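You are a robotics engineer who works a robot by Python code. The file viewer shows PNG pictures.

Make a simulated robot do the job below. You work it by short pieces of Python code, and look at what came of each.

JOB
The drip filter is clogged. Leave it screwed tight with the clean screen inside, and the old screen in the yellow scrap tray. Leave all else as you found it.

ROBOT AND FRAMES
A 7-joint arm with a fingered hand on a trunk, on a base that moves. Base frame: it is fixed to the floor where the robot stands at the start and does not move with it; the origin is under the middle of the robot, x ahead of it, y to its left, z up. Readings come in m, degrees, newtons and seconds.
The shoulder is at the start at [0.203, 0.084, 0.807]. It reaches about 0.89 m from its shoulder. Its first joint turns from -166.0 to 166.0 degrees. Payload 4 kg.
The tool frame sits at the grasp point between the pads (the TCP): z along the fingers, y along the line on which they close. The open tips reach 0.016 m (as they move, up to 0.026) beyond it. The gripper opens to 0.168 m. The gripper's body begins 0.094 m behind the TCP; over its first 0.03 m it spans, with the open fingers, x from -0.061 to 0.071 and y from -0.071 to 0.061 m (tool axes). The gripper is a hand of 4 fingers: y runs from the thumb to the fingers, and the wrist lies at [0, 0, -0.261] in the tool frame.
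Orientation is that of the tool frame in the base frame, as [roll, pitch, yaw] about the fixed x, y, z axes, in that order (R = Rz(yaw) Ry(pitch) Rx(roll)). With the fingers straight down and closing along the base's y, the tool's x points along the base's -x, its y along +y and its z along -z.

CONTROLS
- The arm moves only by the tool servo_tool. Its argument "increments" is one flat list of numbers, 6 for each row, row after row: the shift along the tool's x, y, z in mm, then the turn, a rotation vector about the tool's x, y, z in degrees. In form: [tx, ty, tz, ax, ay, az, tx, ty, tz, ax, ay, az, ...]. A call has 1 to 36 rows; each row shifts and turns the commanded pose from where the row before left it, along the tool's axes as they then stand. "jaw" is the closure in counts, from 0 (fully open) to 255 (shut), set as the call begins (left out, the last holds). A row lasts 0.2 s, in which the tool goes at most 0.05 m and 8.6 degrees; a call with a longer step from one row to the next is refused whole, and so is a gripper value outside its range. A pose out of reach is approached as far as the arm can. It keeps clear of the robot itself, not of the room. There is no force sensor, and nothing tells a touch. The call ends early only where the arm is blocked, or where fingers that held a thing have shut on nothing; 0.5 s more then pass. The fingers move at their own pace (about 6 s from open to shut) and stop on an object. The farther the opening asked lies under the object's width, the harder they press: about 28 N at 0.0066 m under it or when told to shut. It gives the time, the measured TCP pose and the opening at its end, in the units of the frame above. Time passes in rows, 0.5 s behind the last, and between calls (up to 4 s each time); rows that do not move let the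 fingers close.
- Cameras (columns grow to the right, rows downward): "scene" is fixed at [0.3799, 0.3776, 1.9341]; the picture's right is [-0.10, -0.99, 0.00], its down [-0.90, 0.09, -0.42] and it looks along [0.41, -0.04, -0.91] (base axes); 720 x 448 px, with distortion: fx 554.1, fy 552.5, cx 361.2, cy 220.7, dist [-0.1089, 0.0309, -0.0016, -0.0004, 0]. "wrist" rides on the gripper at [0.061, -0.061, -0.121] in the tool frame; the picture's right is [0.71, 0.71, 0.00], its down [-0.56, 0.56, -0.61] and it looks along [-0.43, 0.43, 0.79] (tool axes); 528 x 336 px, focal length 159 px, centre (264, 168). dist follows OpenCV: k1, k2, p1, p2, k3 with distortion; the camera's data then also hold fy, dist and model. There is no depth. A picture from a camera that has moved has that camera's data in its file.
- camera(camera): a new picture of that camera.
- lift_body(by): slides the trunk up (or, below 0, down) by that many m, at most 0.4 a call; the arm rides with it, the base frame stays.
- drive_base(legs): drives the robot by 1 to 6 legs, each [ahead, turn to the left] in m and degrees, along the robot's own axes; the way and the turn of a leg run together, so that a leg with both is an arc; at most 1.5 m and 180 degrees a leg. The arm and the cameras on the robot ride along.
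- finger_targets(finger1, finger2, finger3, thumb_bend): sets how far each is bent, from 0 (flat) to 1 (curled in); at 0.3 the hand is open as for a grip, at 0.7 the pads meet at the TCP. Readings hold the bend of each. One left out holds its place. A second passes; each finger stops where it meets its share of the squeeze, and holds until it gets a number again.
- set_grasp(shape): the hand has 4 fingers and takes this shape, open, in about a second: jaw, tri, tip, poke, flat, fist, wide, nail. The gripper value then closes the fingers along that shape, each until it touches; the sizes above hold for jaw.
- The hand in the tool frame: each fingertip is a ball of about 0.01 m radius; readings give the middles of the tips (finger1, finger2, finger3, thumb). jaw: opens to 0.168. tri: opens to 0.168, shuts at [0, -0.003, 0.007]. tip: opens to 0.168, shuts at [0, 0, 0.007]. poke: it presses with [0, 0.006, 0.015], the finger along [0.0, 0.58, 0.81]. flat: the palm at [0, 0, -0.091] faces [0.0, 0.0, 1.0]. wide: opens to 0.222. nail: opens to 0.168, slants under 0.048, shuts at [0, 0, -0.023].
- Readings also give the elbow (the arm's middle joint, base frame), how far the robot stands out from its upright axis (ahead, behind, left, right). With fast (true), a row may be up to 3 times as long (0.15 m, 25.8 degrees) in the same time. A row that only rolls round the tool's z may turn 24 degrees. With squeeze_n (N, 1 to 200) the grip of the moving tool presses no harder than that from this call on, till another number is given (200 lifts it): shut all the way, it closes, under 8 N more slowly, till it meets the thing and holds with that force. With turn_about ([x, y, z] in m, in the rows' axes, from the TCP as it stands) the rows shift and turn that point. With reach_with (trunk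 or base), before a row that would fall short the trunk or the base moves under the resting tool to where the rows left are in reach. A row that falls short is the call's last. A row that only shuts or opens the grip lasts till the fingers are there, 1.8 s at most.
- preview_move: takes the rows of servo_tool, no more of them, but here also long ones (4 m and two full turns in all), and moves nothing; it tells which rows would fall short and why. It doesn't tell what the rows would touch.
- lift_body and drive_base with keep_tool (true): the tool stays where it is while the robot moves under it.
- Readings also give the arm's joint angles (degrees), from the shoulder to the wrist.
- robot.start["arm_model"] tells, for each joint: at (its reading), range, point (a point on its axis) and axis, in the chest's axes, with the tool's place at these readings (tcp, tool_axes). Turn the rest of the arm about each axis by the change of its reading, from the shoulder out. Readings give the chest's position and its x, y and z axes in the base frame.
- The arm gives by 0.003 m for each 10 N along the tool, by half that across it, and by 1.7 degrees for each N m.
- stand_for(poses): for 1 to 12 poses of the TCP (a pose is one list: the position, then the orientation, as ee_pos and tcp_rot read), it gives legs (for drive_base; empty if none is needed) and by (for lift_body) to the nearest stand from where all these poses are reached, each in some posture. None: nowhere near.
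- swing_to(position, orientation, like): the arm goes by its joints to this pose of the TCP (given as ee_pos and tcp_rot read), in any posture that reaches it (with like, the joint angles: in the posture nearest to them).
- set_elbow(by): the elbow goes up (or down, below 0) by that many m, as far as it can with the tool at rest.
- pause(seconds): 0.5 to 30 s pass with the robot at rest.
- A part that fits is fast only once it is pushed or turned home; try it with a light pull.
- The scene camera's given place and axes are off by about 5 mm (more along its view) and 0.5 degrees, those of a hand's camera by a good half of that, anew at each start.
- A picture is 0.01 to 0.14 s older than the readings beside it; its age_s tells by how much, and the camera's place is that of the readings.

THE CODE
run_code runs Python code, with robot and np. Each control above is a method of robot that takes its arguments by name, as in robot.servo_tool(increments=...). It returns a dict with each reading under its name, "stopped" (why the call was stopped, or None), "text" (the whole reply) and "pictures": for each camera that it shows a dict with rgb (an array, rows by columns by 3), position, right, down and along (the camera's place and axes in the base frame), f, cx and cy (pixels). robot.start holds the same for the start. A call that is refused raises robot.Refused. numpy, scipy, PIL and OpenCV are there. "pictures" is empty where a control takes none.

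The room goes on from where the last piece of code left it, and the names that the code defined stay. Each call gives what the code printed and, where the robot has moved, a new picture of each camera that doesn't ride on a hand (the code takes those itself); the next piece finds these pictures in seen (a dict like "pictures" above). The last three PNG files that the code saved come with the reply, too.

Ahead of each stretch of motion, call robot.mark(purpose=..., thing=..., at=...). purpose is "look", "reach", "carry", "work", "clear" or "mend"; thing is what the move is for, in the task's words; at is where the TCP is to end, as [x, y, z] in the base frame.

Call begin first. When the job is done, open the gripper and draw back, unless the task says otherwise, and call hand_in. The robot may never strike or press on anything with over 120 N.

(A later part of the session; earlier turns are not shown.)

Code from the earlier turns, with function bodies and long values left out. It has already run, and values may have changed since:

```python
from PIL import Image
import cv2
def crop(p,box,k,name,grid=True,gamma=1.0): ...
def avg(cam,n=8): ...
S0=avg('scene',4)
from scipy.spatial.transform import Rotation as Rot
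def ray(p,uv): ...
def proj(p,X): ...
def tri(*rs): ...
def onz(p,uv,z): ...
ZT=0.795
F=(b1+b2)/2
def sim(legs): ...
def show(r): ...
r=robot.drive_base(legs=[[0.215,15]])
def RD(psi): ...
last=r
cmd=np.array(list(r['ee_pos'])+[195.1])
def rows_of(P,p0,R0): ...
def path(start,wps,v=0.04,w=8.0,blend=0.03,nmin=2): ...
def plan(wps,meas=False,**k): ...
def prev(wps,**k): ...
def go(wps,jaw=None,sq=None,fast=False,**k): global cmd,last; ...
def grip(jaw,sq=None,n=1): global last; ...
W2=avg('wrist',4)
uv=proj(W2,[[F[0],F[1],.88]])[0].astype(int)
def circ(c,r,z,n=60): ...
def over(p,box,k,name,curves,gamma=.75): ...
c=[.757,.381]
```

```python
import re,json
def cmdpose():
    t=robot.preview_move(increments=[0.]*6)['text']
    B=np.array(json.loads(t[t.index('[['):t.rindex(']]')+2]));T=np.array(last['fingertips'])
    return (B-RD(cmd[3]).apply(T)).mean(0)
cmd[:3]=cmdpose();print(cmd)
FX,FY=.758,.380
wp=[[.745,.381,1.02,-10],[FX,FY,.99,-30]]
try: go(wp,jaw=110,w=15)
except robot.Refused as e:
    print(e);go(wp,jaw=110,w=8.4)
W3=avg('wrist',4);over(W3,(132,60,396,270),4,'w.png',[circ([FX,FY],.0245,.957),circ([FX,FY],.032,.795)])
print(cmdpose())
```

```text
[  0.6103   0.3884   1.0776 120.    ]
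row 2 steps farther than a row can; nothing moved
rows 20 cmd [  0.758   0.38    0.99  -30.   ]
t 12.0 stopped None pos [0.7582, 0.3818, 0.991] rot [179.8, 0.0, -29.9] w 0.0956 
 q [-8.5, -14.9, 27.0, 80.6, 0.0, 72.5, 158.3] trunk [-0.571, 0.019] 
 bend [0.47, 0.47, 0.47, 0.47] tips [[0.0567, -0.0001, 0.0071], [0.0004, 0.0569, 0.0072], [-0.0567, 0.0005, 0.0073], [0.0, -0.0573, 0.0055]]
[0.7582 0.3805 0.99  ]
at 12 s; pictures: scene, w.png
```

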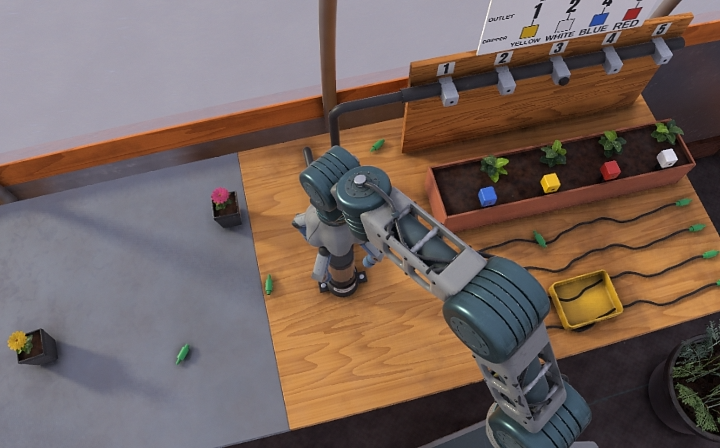

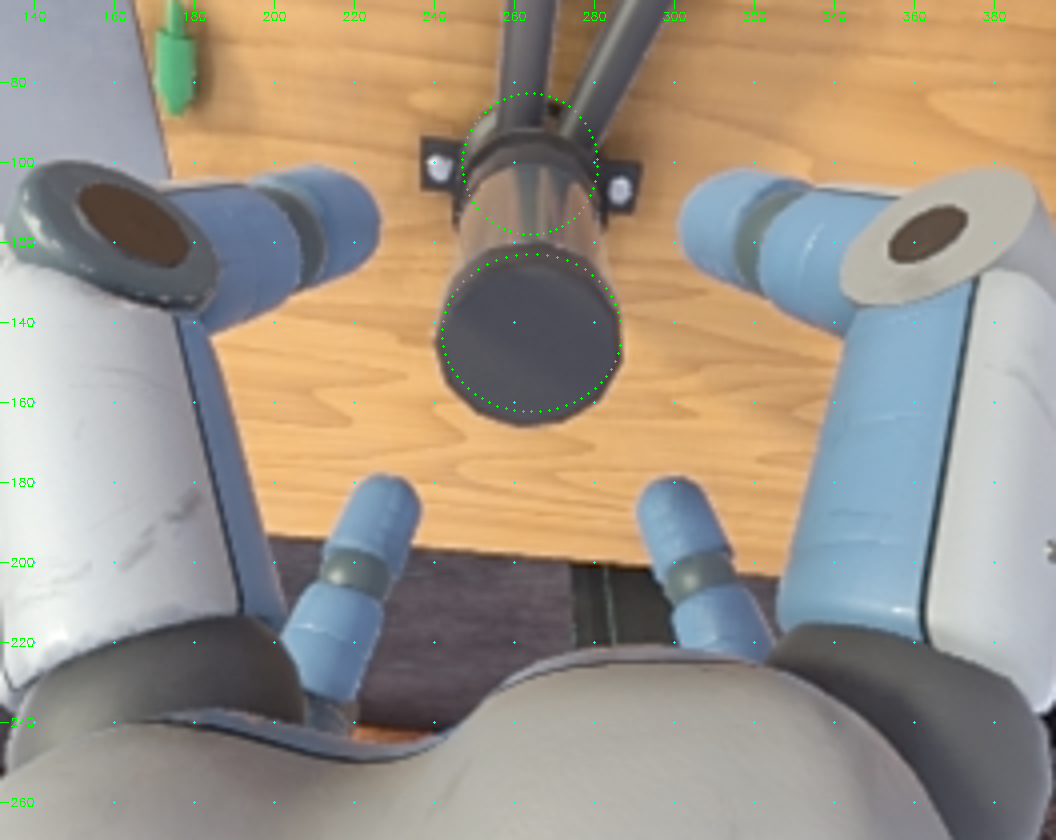

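```python
def tips(r):
    R=Rot.from_euler('xyz',r['tcp_rot'],degrees=True);return R.apply(np.array(r['fingertips']))+r['ee_pos']
def ball(p,X,r=.01):
    v=X-p['position'];v/=np.linalg.norm(v);a=np.cross(v,[0.3,0.5,.1]);a/=np.linalg.norm(a);b=np.cross(v,a);t=np.linspace(0,6.28,30)[:,None];return X+r*(a*np.cos(t)+b*np.sin(t))
print(tri(ray(S0,(340,254.4)),ray(W2,(278.5,185.0)),ray(W3,(263.4,145.9))))
print(tri(ray(W2,(278.5,185.0)),ray(W3,(263.4,145.9))))
print(tri(ray(W3,(241.3,101.5)),ray(W2,(289,141.7))))
print(tri(ray(W3,(286.5,106.5)),ray(W2,(261.4,151.7))))
c=[.7565,.380]
over(W3,(204,80,324,200),8,'w.png',[circ(c,.0255,.959),circ(c,.033,.795),circ(c,.033,.84)]+[ball(W3,X) for X in tips(last)])
```

```text
(array([0.7573, 0.3801, 0.9589]), [0.0007, 0.0006, 0.0009])
(array([0.7568, 0.3803, 0.9586]), [0.0006, 0.0006])
(array([0.7498, 0.4216, 0.8038]), [0.0003, 0.0003])
(array([0.7628, 0.338 , 0.8025]), [0.0005, 0.0005])
at 12 s; pictures: w.png
```

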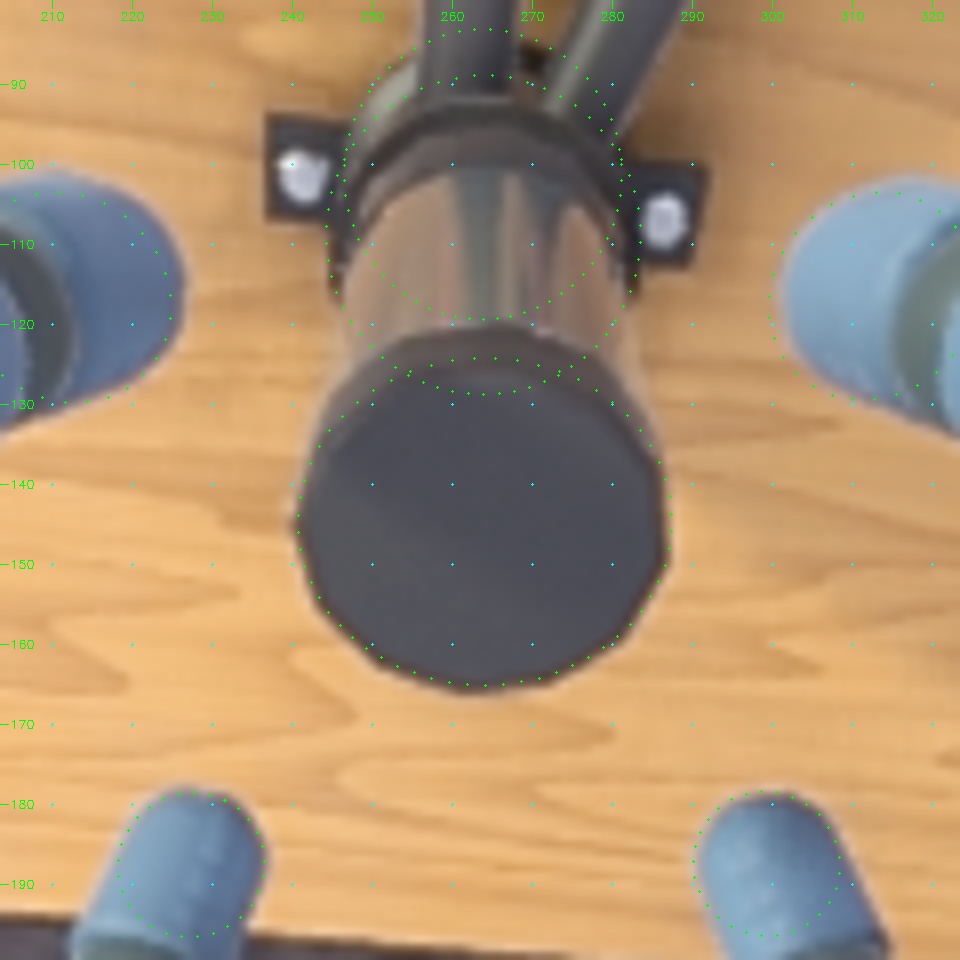

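```python
FX,FY=.7565,.3793
robot.mark(purpose='reach',thing='drip filter bowl',at=[FX,FY,0.94])
go([[FX,FY,.94,-33]],jaw=150,v=.015)
grip(255);grip(255)
W4=avg('wrist',4);over(W4,(184,80,344,240),6,'w.png',[circ(c,.0255,.959),circ(c,.033,.795)])
S4=avg('scene',4);crop(S4,(305,225,380,310),12,'a.png',gamma=0.7)
```

```text
rows 6 cmd [  0.7565   0.3793   0.94   -33.    ]
t 13.5 stopped None pos [0.7563, 0.3784, 0.9389] rot [179.8, -0.3, -33.2] w 0.0699 
 q [-8.6, -14.9, 29.6, 87.2, 0.5, 63.4, 161.4] trunk [-0.571, 0.019] 
 bend [0.53, 0.53, 0.53, 0.53] tips [[0.0444, 0.0002, 0.0065], [0.0001, 0.0437, 0.0065], [-0.0453, 0.0005, 0.007], [0.0002, -0.0436, 0.0068]]
t 15.7 stopped None pos [0.756, 0.3788, 0.9387] rot [179.8, -0.2, -33.2] w 0.0482 
 q [-8.6, -14.8, 29.6, 87.2, 0.3, 63.4, 161.5] trunk [-0.571, 0.019] 
 bend [0.6, 0.6, 0.59, 0.58] tips [[0.0309, 0.0, 0.0059], [-0.0003, 0.0311, 0.0063], [-0.0334, 0.0004, 0.0063], [0.0005, -0.0314, 0.0062]]
t 16.0 stopped None pos [0.756, 0.3788, 0.9387] rot [179.8, -0.2, -33.2] w 0.0482 
 q [-8.6, -14.8, 29.5, 87.2, 0.3, 63.4, 161.5] trunk [-0.571, 0.019] 
 bend [0.6, 0.6, 0.59, 0.58] tips [[0.0309, 0.0, 0.0059], [-0.0003, 0.0311, 0.0063], [-0.0334, 0.0004, 0.0063], [0.0005, -0.0314, 0.0062]]
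at 16 s; pictures: scene, w.png, a.png
```

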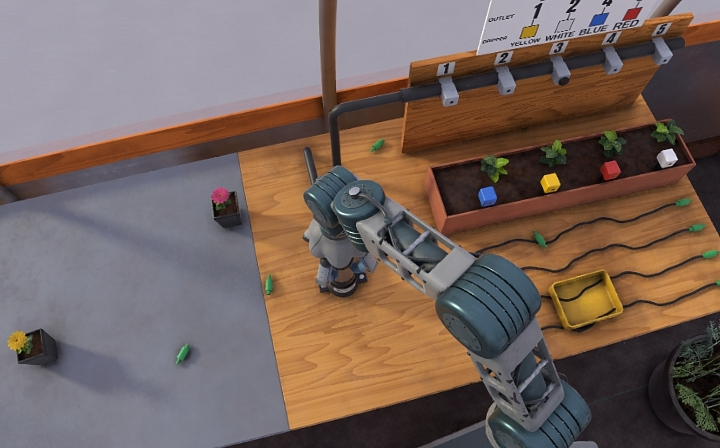

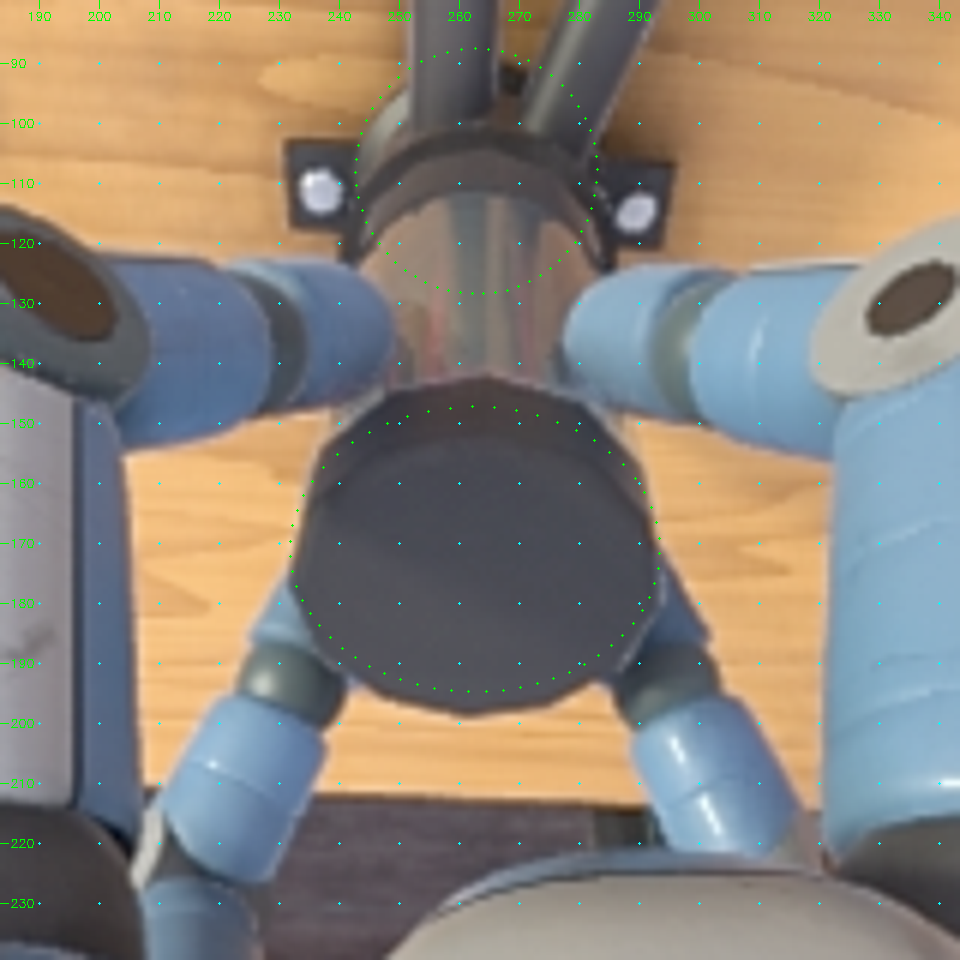

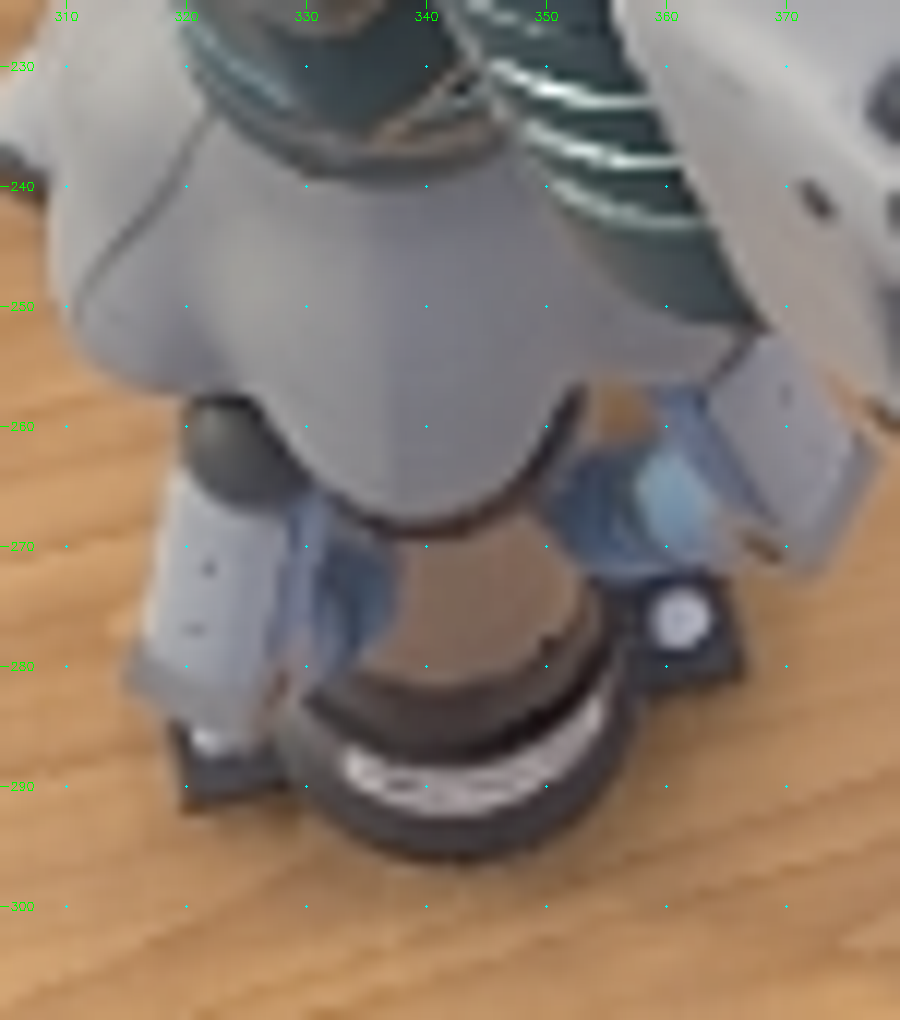

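```python
FX,FY=.756,.3797
robot.mark(purpose='work',thing='drip filter bowl (unscrew)',at=[FX,FY,0.943])
go([[FX,FY,.941,72]],w=8.4)
W5=avg('wrist',4)
def side(ps,box,k,name,gamma=.7):
    L=[]
    for p in ps: crop(p,box,k,'tmp.bmp',gamma=gamma);L.append(np.array(Image.open('tmp.bmp')))
    Image.fromarray(np.hstack(L)).save(name)
side([W4,W5],(218,85,308,210),8,'w.png')
```

```text
rows 15 cmd [ 0.756   0.3797  0.941  72.    ]
t 19.5 stopped None pos [0.7571, 0.3818, 0.9388] rot [179.8, 0.1, 72.6] w 0.0482 
 q [3.6, -31.3, 32.6, 82.2, 0.2, 65.1, 60.2] trunk [-0.571, 0.019] 
 bend [0.6, 0.6, 0.59, 0.58] tips [[0.0309, 0.0, 0.0059], [-0.0003, 0.0311, 0.0063], [-0.0317, -0.0001, 0.0057], [0.0005, -0.0314, 0.0062]]
at 20 s; pictures: scene, w.png
```

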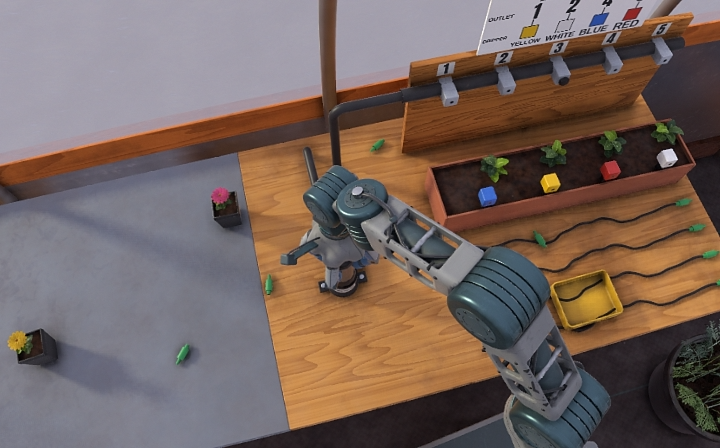

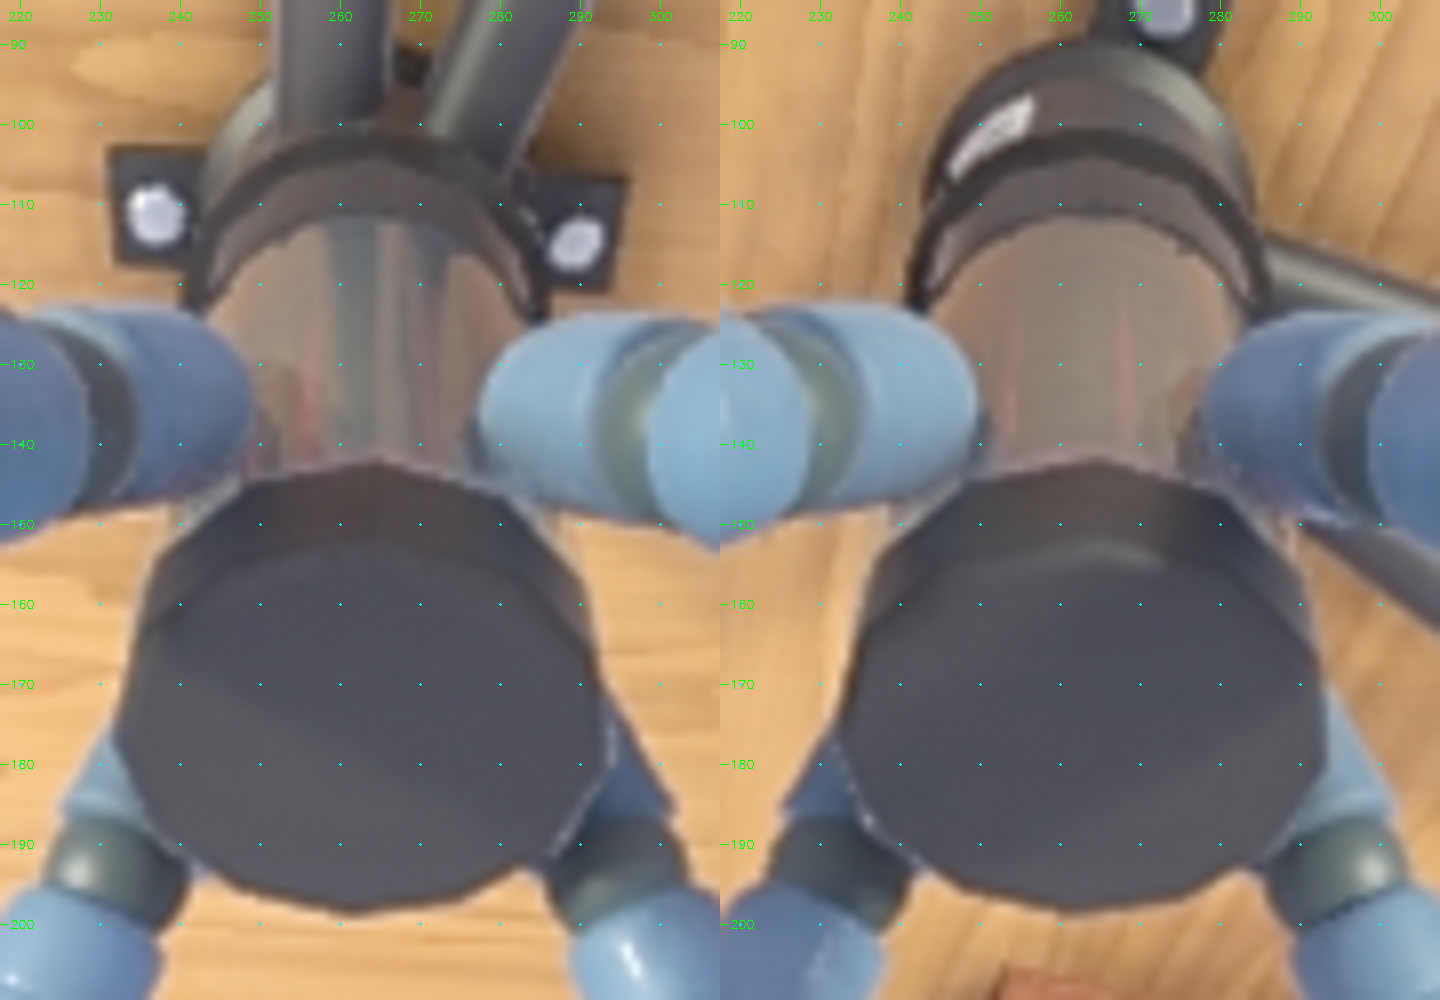

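```python
go([[FX,FY,.9425,150]],w=8.4)
W6=avg('wrist',4)
go([[FX,FY,.9455,295]],w=8.4)
W7=avg('wrist',4)
side([W6,W7],(218,85,308,210),8,'w.png')
a=Image.fromarray(W6['rgb']).crop((238,84,288,114)).rotate(180).resize((1000,900),Image.BICUBIC);a.save('b.png')
S7=avg('scene',4);side([S4,S7],(315,245,370,305),12,'a.png')
```

```text
rows 12 cmd [  0.756    0.3797   0.9425 150.    ]
t 22.5 stopped None pos [0.7561, 0.3814, 0.9407] rot [179.9, -0.1, 150.3] w 0.0481 
 q [9.3, -38.6, 34.5, 78.9, -0.3, 66.5, -15.6] trunk [-0.571, 0.019] 
 bend [0.6, 0.6, 0.59, 0.58] tips [[0.0309, 0.0, 0.0059], [-0.0003, 0.0311, 0.0063], [-0.0317, -0.0001, 0.0057], [0.0005, -0.0314, 0.0062]]
rows 20 cmd [  0.756    0.3797   0.9455 295.    ]
t 27.0 stopped None pos [0.7566, 0.3798, 0.9427] rot [-179.9, -0.1, -64.7] w 0.0482 
 q [18.7, -50.6, 38.8, 71.4, 0.2, 69.7, -158.5] trunk [-0.571, 0.019] 
 bend [0.6, 0.6, 0.59, 0.58] tips [[0.0309, 0.0, 0.0059], [-0.0003, 0.0311, 0.0063], [-0.0317, -0.0001, 0.0057], [0.0005, -0.0314, 0.0062]]
at 27 s; pictures: scene, w.png, b.png, a.png
```

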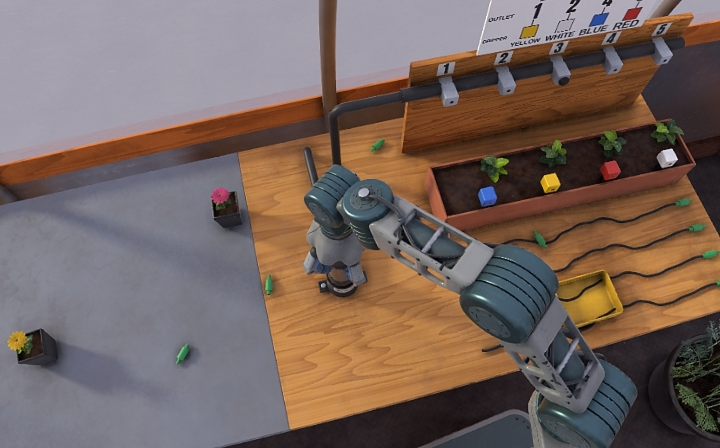

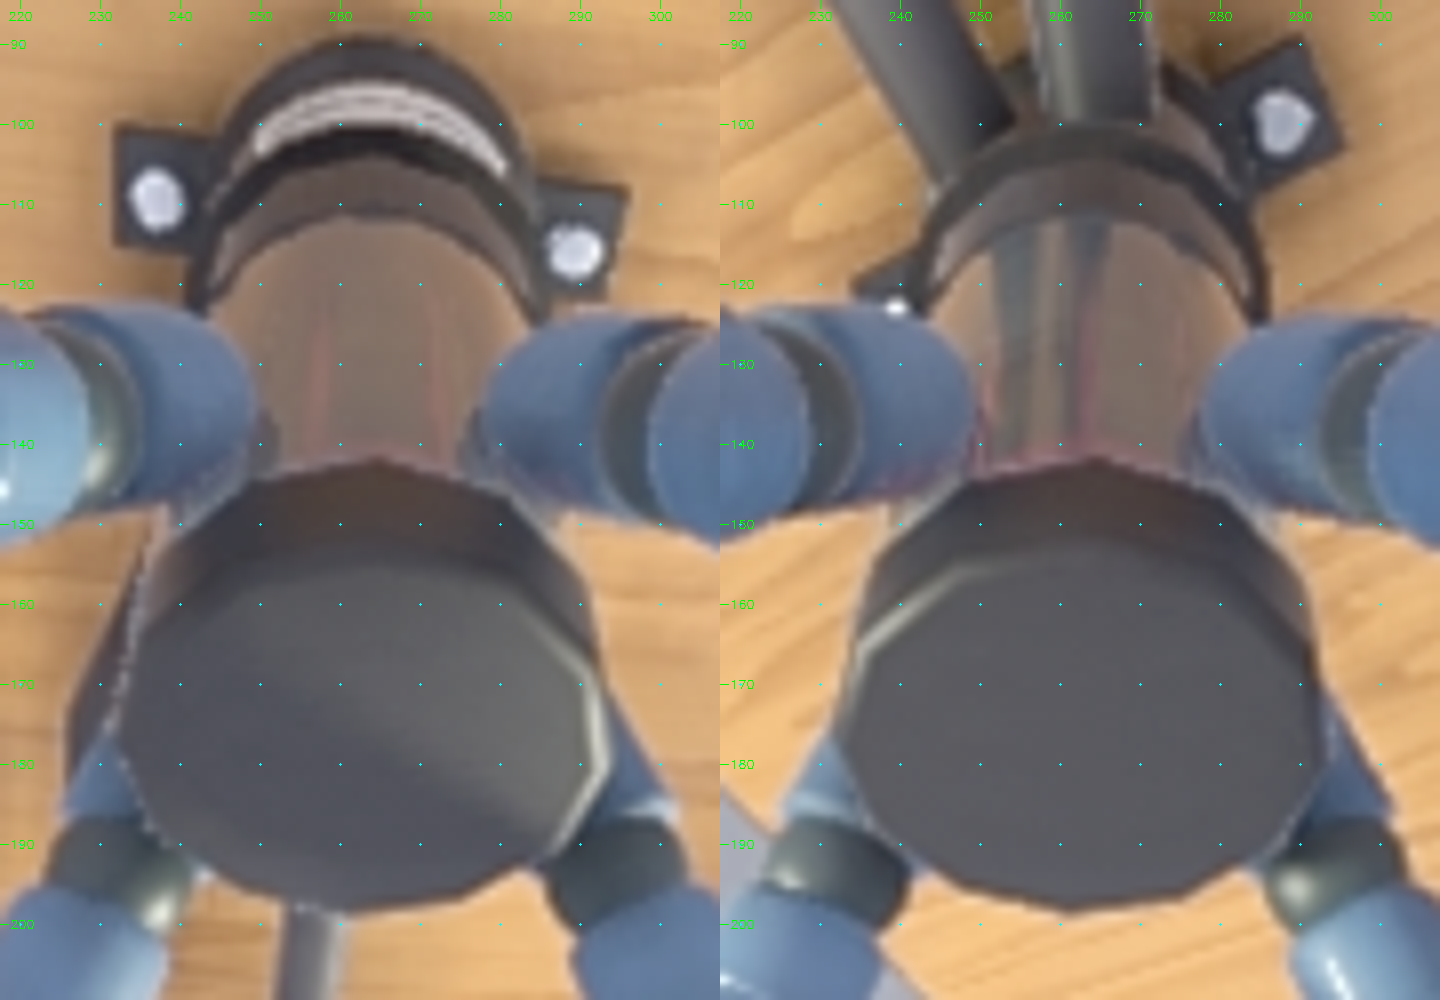

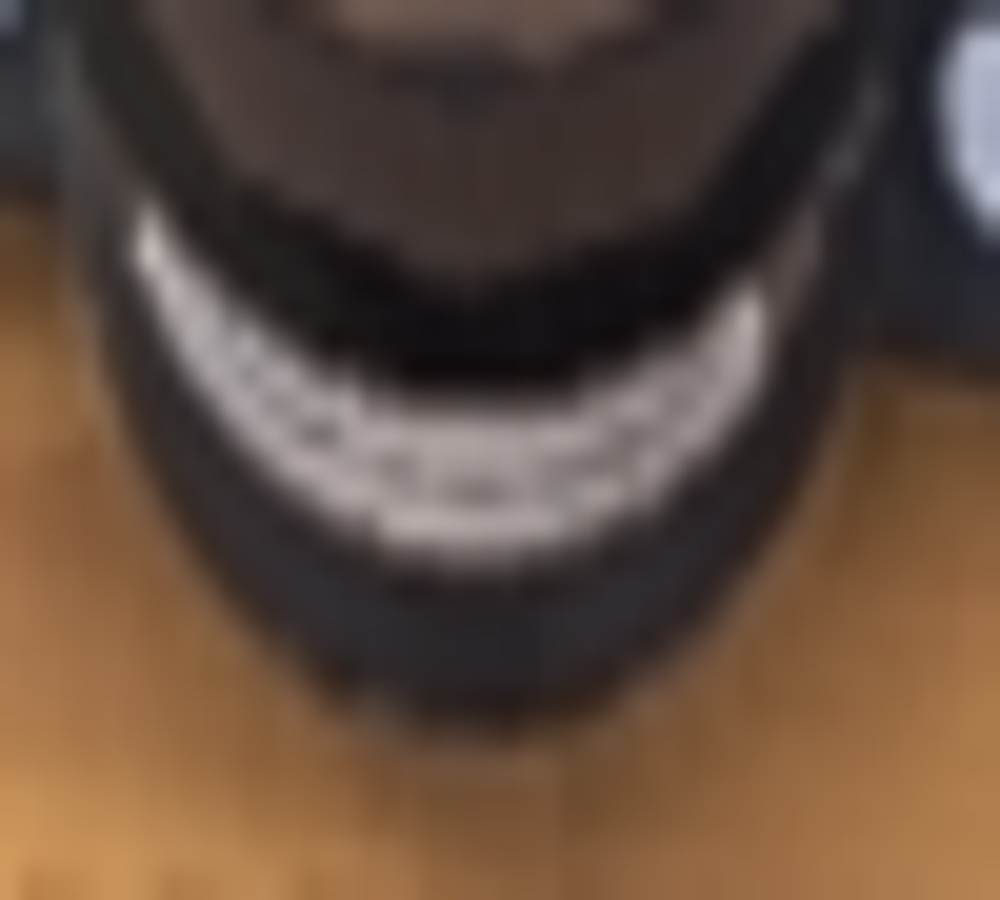

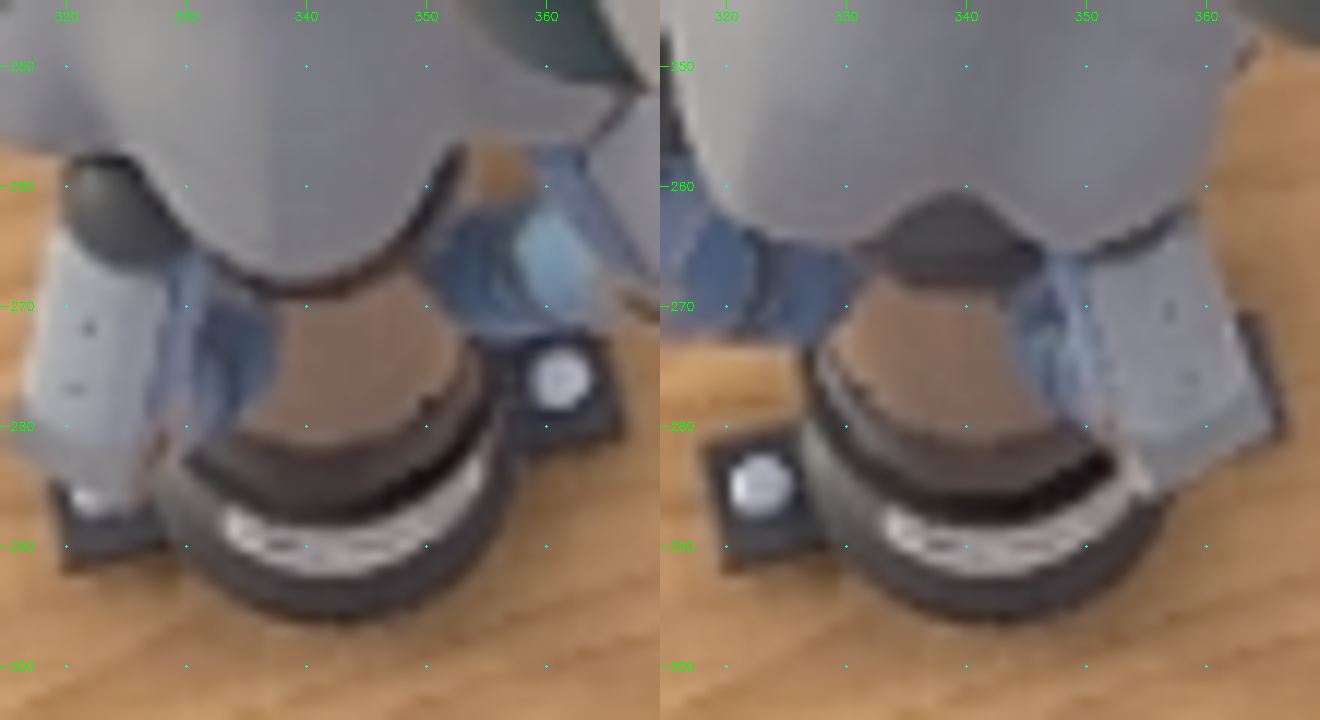

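```python
from scipy.optimize import least_squares
def ortho(p,x0=.48,x1=1.0,y0=-.1,y1=.56,res=.001):
    xs=np.arange(x0,x1,res);ys=np.arange(y0,y1,res);X,Y=np.meshgrid(xs,ys)
    Q=np.stack([X,Y,np.full_like(X,ZT)],-1)-p['position']
    d=Q@p['along'];u=(Q@p['right'])/d*p['f']+p['cx']-.5;v=(Q@p['down'])/d*p['f']+p['cy']-.5
    u[d<=0]=-9
    im=cv2.remap(p['rgb'],u.astype('f4'),v.astype('f4'),cv2.INTER_CUBIC)
    f=im.astype('f4');m=(f[...,0]>1.35*f[...,2])&(f[...,0]>130)&(f[...,1]>.55*f[...,0])
    g=np.log(f.mean(-1)+5);g=cv2.GaussianBlur(g,(0,0),1)-cv2.GaussianBlur(g,(0,0),5)
    return g,cv2.erode(m.astype('u1'),np.ones((17,17)))>0,xs,ys
def relpose(pa,pb,h=16,s=7):
    A,ma,xs,ys=ortho(pa);B,mb,_,_=ortho(pb);PA=[];PB=[]
    for i in range(h+s,A.shape[0]-h-s,8):
        for j in range(h+s,A.shape[1]-h-s,8):
            if not(ma[i-h:i+h+1,j-h:j+h+1].all() and mb[i-h:i+h+1,j-h:j+h+1].all()):continue
            M=cv2.matchTemplate(B[i-h-s:i+h+s+1,j-h-s:j+h+s+1],A[i-h:i+h+1,j-h:j+h+1],cv2.TM_CCOEFF_NORMED)
            a,b=np.unravel_index(M.argmax(),M.shape)
            if M[a,b]<.75 or a in(0,2*s) or b in(0,2*s):continue
            g=np.array([M[a,b+1]-M[a,b-1],M[a+1,b]-M[a-1,b]])/2
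            xy=(M[a+1,b+1]+M[a-1,b-1]-M[a+1,b-1]-M[a-1,b+1])/4
            H=np.array([[M[a,b+1]+M[a,b-1]-2*M[a,b],xy],[xy,M[a+1,b]+M[a-1,b]-2*M[a,b]]])
            if np.linalg.eigvalsh(-H)[0]<.01:continue
            d=-np.linalg.solve(H,g)+[b-s,a-s]
            PA.append([xs[j],ys[i],ZT]);PB.append([xs[j]+d[0]*.001,ys[i]+d[1]*.001,ZT])
    if len(PA)<10:return None
    PA=np.array(PA);V=np.array(PB)-pb['position']
    def f(x):
        o=pb['position']+x[:3];v=Rot.from_rotvec(x[3:]).apply(V)
        return ((o+v*((ZT-o[2])/v[:,2:]))-PA)[:,:2].ravel()*1000
    o=least_squares(f,np.zeros(6),loss='soft_l1',f_scale=.3,x_scale=.001)
    Rc=np.stack([pb['right'],pb['down'],pb['along']],1);Rt=np.array([[.7071,.7071,0],[-.558,.558,-.614],[-.434,.434,.789]])
    arm=Rc@Rt@np.array([-.061,.061,.121])
    return pb['position']+o.x[:3]+Rot.from_rotvec(o.x[3:]).apply(arm),np.degrees(o.x[3:]),len(PA),round(float(np.median(abs(o.fun))),2)
for nm,q in(('W3',W3),('W4',W4),('W5',W5),('W6',W6),('W7',W7)):
    print(nm,relpose(W4,q),relpose(W3,q),relpose(W2,q),sep='\n   ')
print(cmdpose())
```

```text
W3
   (array([0.758 , 0.3811, 0.9924]), array([-0.1479,  0.1721, -0.0116]), 115, 0.07)
   (array([0.7588, 0.3808, 0.99  ]), array([-0.0022, -0.0003,  0.0006]), 510, 0.01)
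   (array([0.7628, 0.3828, 0.9898]), array([ 0.367 ,  0.1823, -0.028 ]), 235, 0.19)
W4
   (array([0.7559, 0.3787, 0.9398]), array([-0.0006,  0.0027, -0.    ]), 295, 0.01)
   (array([0.7573, 0.379 , 0.9379]), array([0.0086, 0.0634, 0.0164]), 119, 0.06)
   (array([0.7615, 0.3818, 0.9382]), array([ 0.3329,  0.3005, -0.1611]), 79, 0.16)
W5
   (array([0.7532, 0.3798, 0.9407]), array([0.0922, 0.6528, 0.0673]), 57, 0.05)
   (array([0.7534, 0.3814, 0.9393]), array([-0.6043, -0.042 , -0.0573]), 93, 0.09)
   (array([0.7576, 0.3839, 0.9395]), array([-0.1906,  0.1633, -0.0306]), 243, 0.09)
W6
   None
   None
   (array([0.755 , 0.3805, 0.9395]), array([-0.0847, -0.5193, -0.0102]), 183, 0.13)
W7
   (array([0.7543, 0.3772, 0.9427]), array([-0.0243, -0.6054, -0.0174]), 47, 0.06)
   (array([0.7565, 0.3772, 0.942 ]), array([ 0.0629, -0.3444,  0.0341]), 23, 0.05)
   (array([0.7616, 0.3797, 0.9413]), array([ 0.5852,  0.2661, -0.165 ]), 156, 0.14)
[0.757  0.3801 0.946 ]
at 27 s; pictures: scene
```

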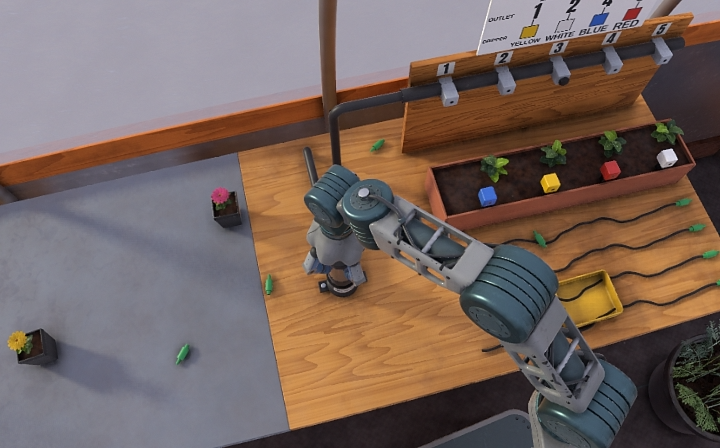

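```python
def ramp(total,step):
    n=2
    while True:
        k=np.arange(n);wt=np.minimum(1,np.minimum((k+1)/3,(n-k)/3))
        if wt.sum()*step>=abs(total):return wt/wt.sum()*total
        n+=1
def roll(psi,jaw=None,step=23.5,lead=0,dz=0.,sq=None):
    global cmd,last
    d=ramp(psi-cmd[3],step);R=[[0.]*6]*lead+[[0,0,0,0,0,-float(a)] for a in d]
    if dz: R[-1][2]=-dz*1000
    kw={} if jaw is None else {'jaw':int(jaw)}
    if sq is not None: kw['squeeze_n']=sq
    last=robot.servo_tool(increments=[float(x) for x in np.ravel(R)],**kw)
    cmd[3]=psi;cmd[2]+=dz
    if last['stopped']:print(last['text'])
    print('rows',len(R),'cmd',cmd);show(last)
cmd[:3]=cmdpose()
robot.mark(purpose='reach',thing='drip filter bowl (new grip to unscrew further)',at=[FX,FY,0.943])
roll(-33,jaw=150,lead=1,dz=.943-cmd[2])
W8a=avg('wrist',3)
grip(255)
W8=avg('wrist',3)
for q in (W8a,W8): print(relpose(W4,q),relpose(W2,q))
side([W4,W8],(218,85,308,210),8,'w.png')
```

```text
rows 17 cmd [  0.757    0.3801   0.943  -33.    ]
t 32.2 stopped None pos [0.7572, 0.3784, 0.9438] rot [-179.9, -0.1, -32.8] w 0.0704 
 q [-8.1, -15.6, 29.3, 86.9, 0.2, 63.7, 161.4] trunk [-0.571, 0.019] 
 bend [0.54, 0.53, 0.54, 0.53] tips [[0.0444, -0.0001, 0.0061], [-0.0003, 0.0448, 0.0062], [-0.043, 0.0004, 0.0077], [0.0005, -0.044, 0.006]]
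t 34.4 stopped None pos [0.7561, 0.38, 0.9416] rot [180.0, -0.1, -32.8] w 0.0504 
 q [-8.1, -15.5, 29.5, 86.8, 0.2, 63.7, 161.6] trunk [-0.571, 0.019] 
 bend [0.6, 0.6, 0.6, 0.58] tips [[0.0327, 0.0007, 0.0065], [-0.0002, 0.0323, 0.006], [-0.0313, 0.0002, 0.0064], [-0.0002, -0.032, 0.0054]]
(array([0.7556, 0.3795, 0.9434]), array([ 0.0372, -0.0635, -0.0299]), 178, 0.06) (array([0.7613, 0.3819, 0.942 ]), array([ 0.5047,  0.2665, -0.1653]), 88, 0.2)
(array([0.7561, 0.3792, 0.9429]), array([ 0.0609,  0.2345, -0.0642]), 209, 0.06) (array([0.7612, 0.3825, 0.9411]), array([ 0.3835,  0.3371, -0.2201]), 91, 0.16)
at 34 s; pictures: scene, w.png
```

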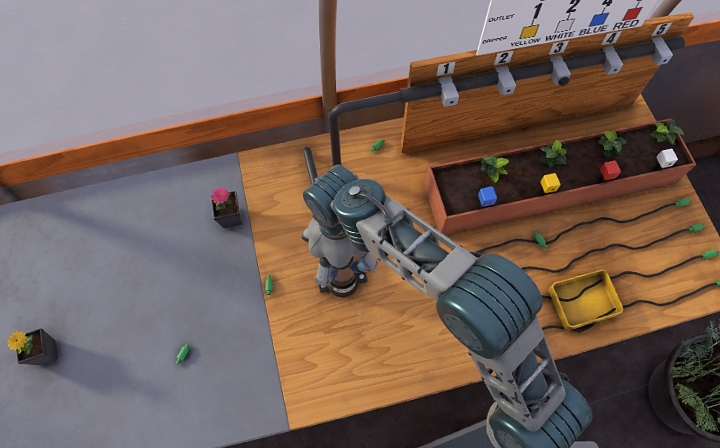

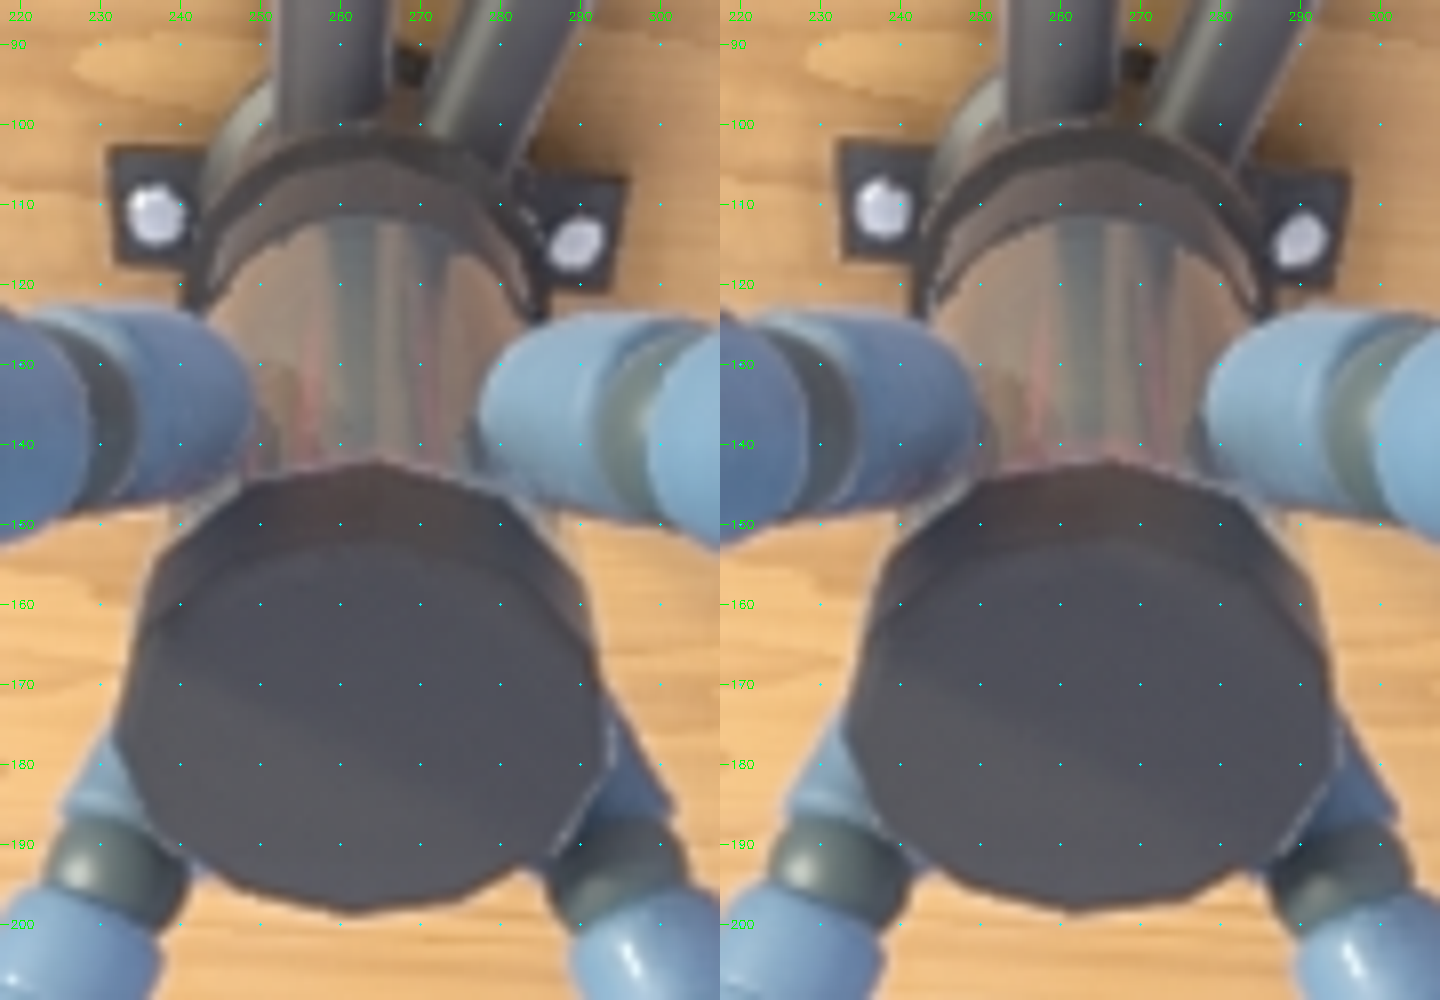

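```python
robot.mark(purpose='work',thing='drip filter bowl (unscrew)',at=[FX,FY,0.949])
FX,FY=.7567,.3799
go([[FX,FY,.948,110]],w=8.4)
W9=avg('wrist',3)
print(relpose(W2,W9),'free would read',cmd[2]-.0012)
side([W8,W9],(218,85,308,210),8,'w.png')
```

```text
rows 20 cmd [  0.7567   0.3799   0.948  110.    ]
t 38.9 stopped None pos [0.7559, 0.3814, 0.9438] rot [-179.7, 0.2, 109.8] w 0.0503 
 q [6.3, -34.9, 33.5, 79.8, 0.2, 67.1, 23.7] trunk [-0.571, 0.019] 
 bend [0.6, 0.6, 0.59, 0.58] tips [[0.0327, 0.0007, 0.0065], [-0.0002, 0.0323, 0.006], [-0.0313, 0.0002, 0.0064], [-0.0002, -0.032, 0.0054]]
(array([0.7559, 0.3814, 0.9432]), array([-0.0532,  0.0264,  0.0497]), 227, 0.11) free would read 0.9468
at 39 s; pictures: scene, w.png
```

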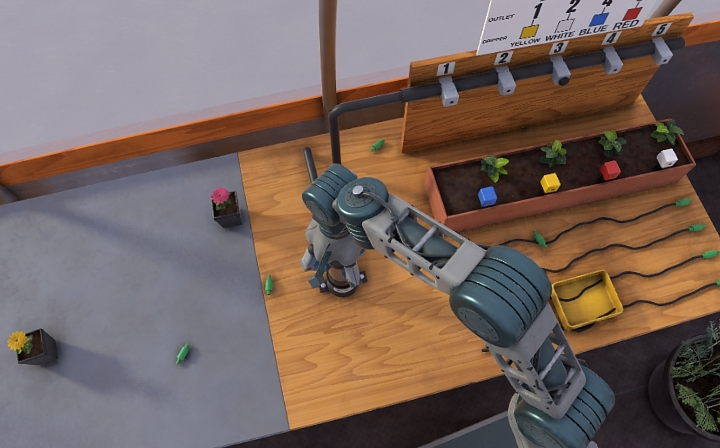

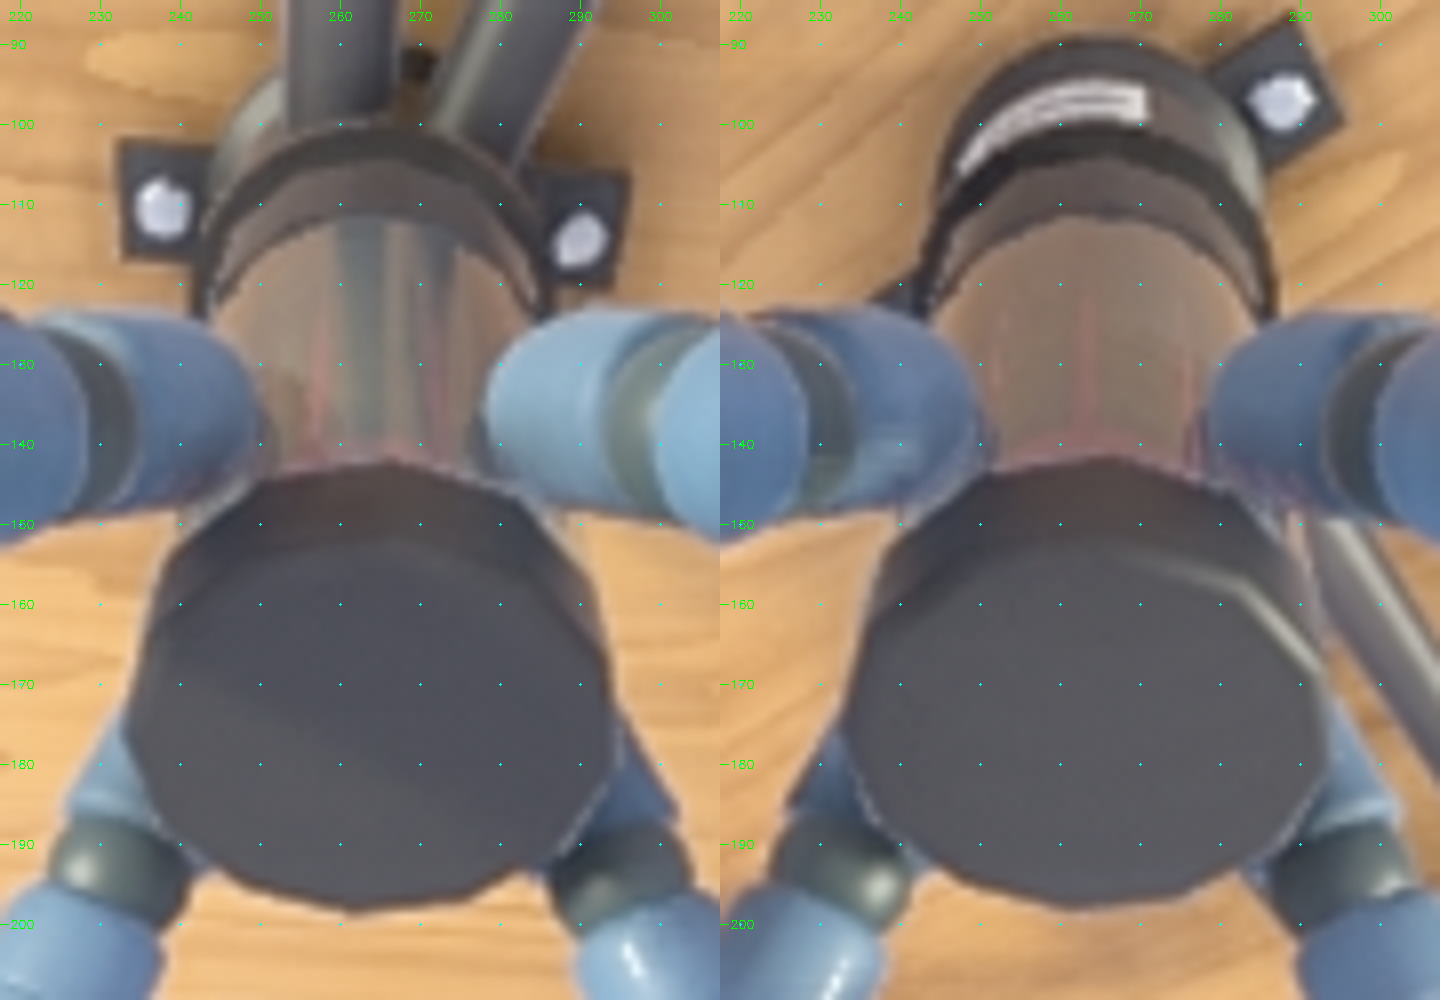

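```python
go([[FX,FY,.949,210]],w=8.4)
W10=avg('wrist',3)
print(relpose(W2,W10),relpose(W6,W10),'free would read',cmd[2]-.0012)
side([W9,W10],(218,85,308,210),8,'w.png')
```

```text
rows 14 cmd [  0.7567   0.3799   0.949  210.    ]
t 42.3 stopped None pos [0.7566, 0.3806, 0.9454] rot [-179.8, -0.2, -149.6] w 0.0499 
 q [12.9, -43.3, 36.0, 75.5, 0.1, 68.6, -74.8] trunk [-0.571, 0.019] 
 bend [0.6, 0.6, 0.6, 0.58] tips [[0.0327, 0.0007, 0.0065], [-0.0002, 0.0323, 0.006], [-0.0313, 0.0002, 0.0064], [-0.0002, -0.032, 0.0054]]
(array([0.7582, 0.3789, 0.9435]), array([ 0.105 , -0.3544,  0.0206]), 192, 0.08) (array([0.7573, 0.3743, 0.9463]), array([ 1.1801, -0.7224, -0.1748]), 50, 0.05) free would read 0.9478
at 42 s; pictures: scene, w.png
```

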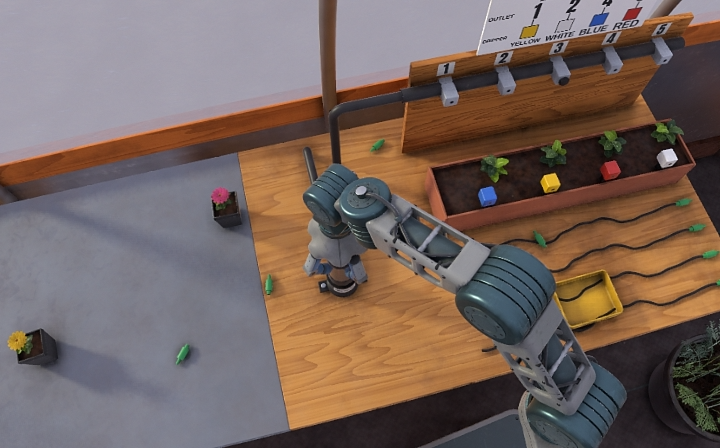

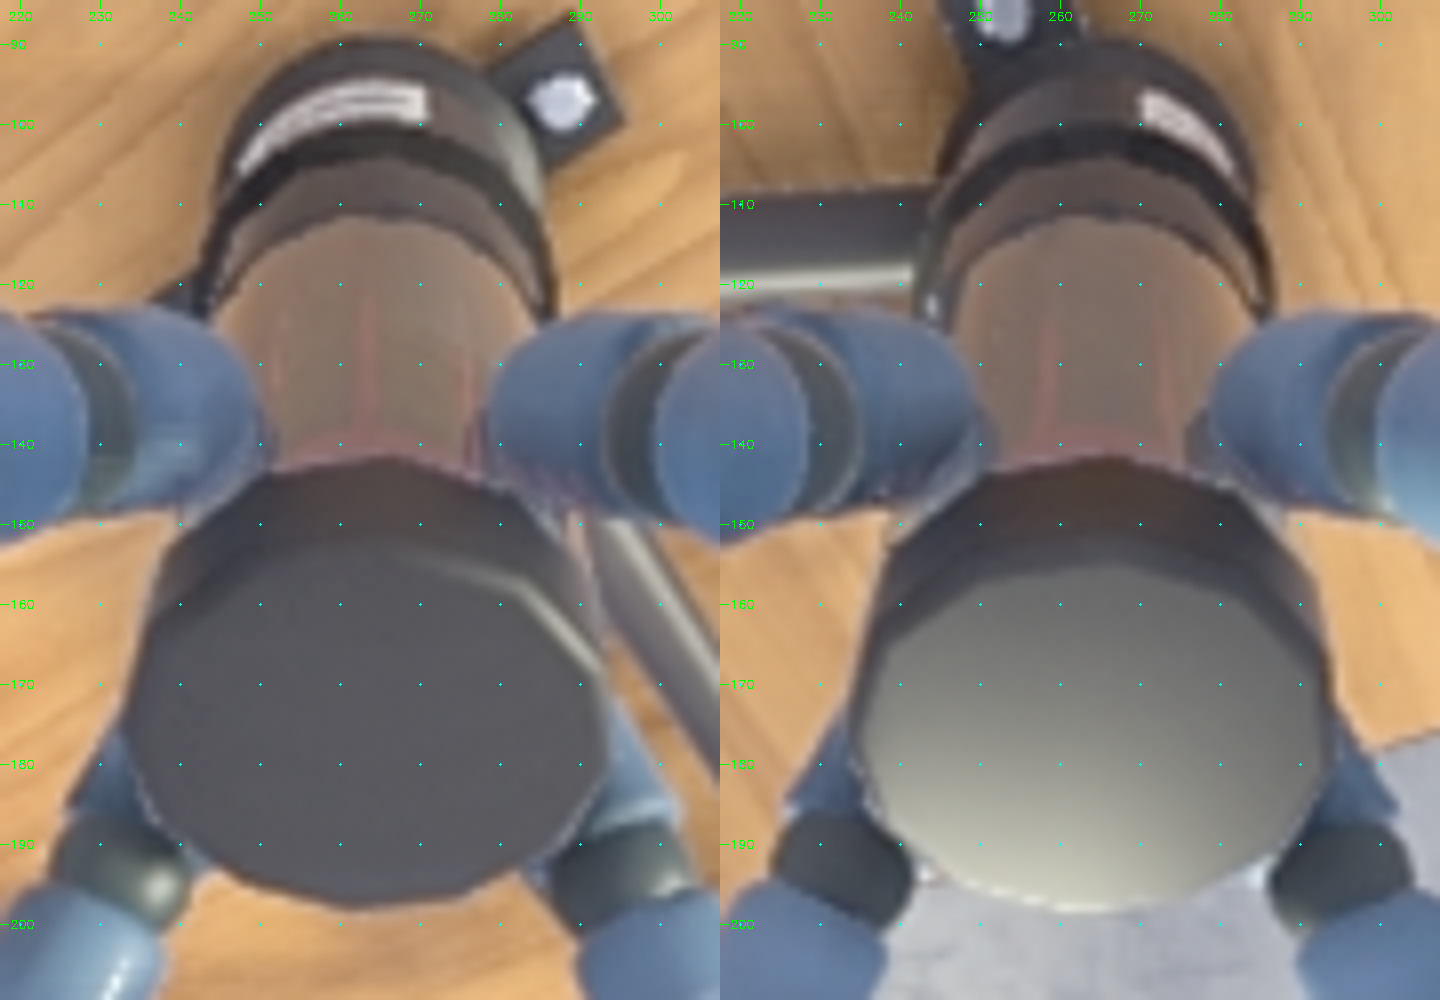

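```python
go([[FX,FY,.9497,300]],w=8.4)
W11=avg('wrist',3)
print(relpose(W2,W11),relpose(W7,W11),relpose(W7,W7),'free would read',cmd[2]-.0012)
side([W7,W11],(218,85,308,210),8,'w.png')
```

```text
rows 13 cmd [  0.7567   0.3799   0.9497 300.    ]
t 45.4 stopped None pos [0.7557, 0.3796, 0.9461] rot [179.8, -0.1, -59.7] w 0.05 
 q [19.0, -50.8, 39.2, 70.1, 0.1, 70.9, -163.4] trunk [-0.571, 0.019] 
 bend [0.6, 0.6, 0.59, 0.58] tips [[0.0327, 0.0007, 0.0065], [-0.0002, 0.0323, 0.006], [-0.0313, 0.0002, 0.0064], [-0.0002, -0.032, 0.0054]]
(array([0.7623, 0.3806, 0.9448]), array([ 0.5357,  0.3978, -0.2245]), 147, 0.16) (array([0.7576, 0.3808, 0.945 ]), array([-0.0954,  0.0979, -0.0854]), 241, 0.05) (array([0.757 , 0.3798, 0.9419]), array([ 0.001 ,  0.0015, -0.0009]), 471, 0.01) free would read 0.9485
at 45 s; pictures: scene, w.png
```

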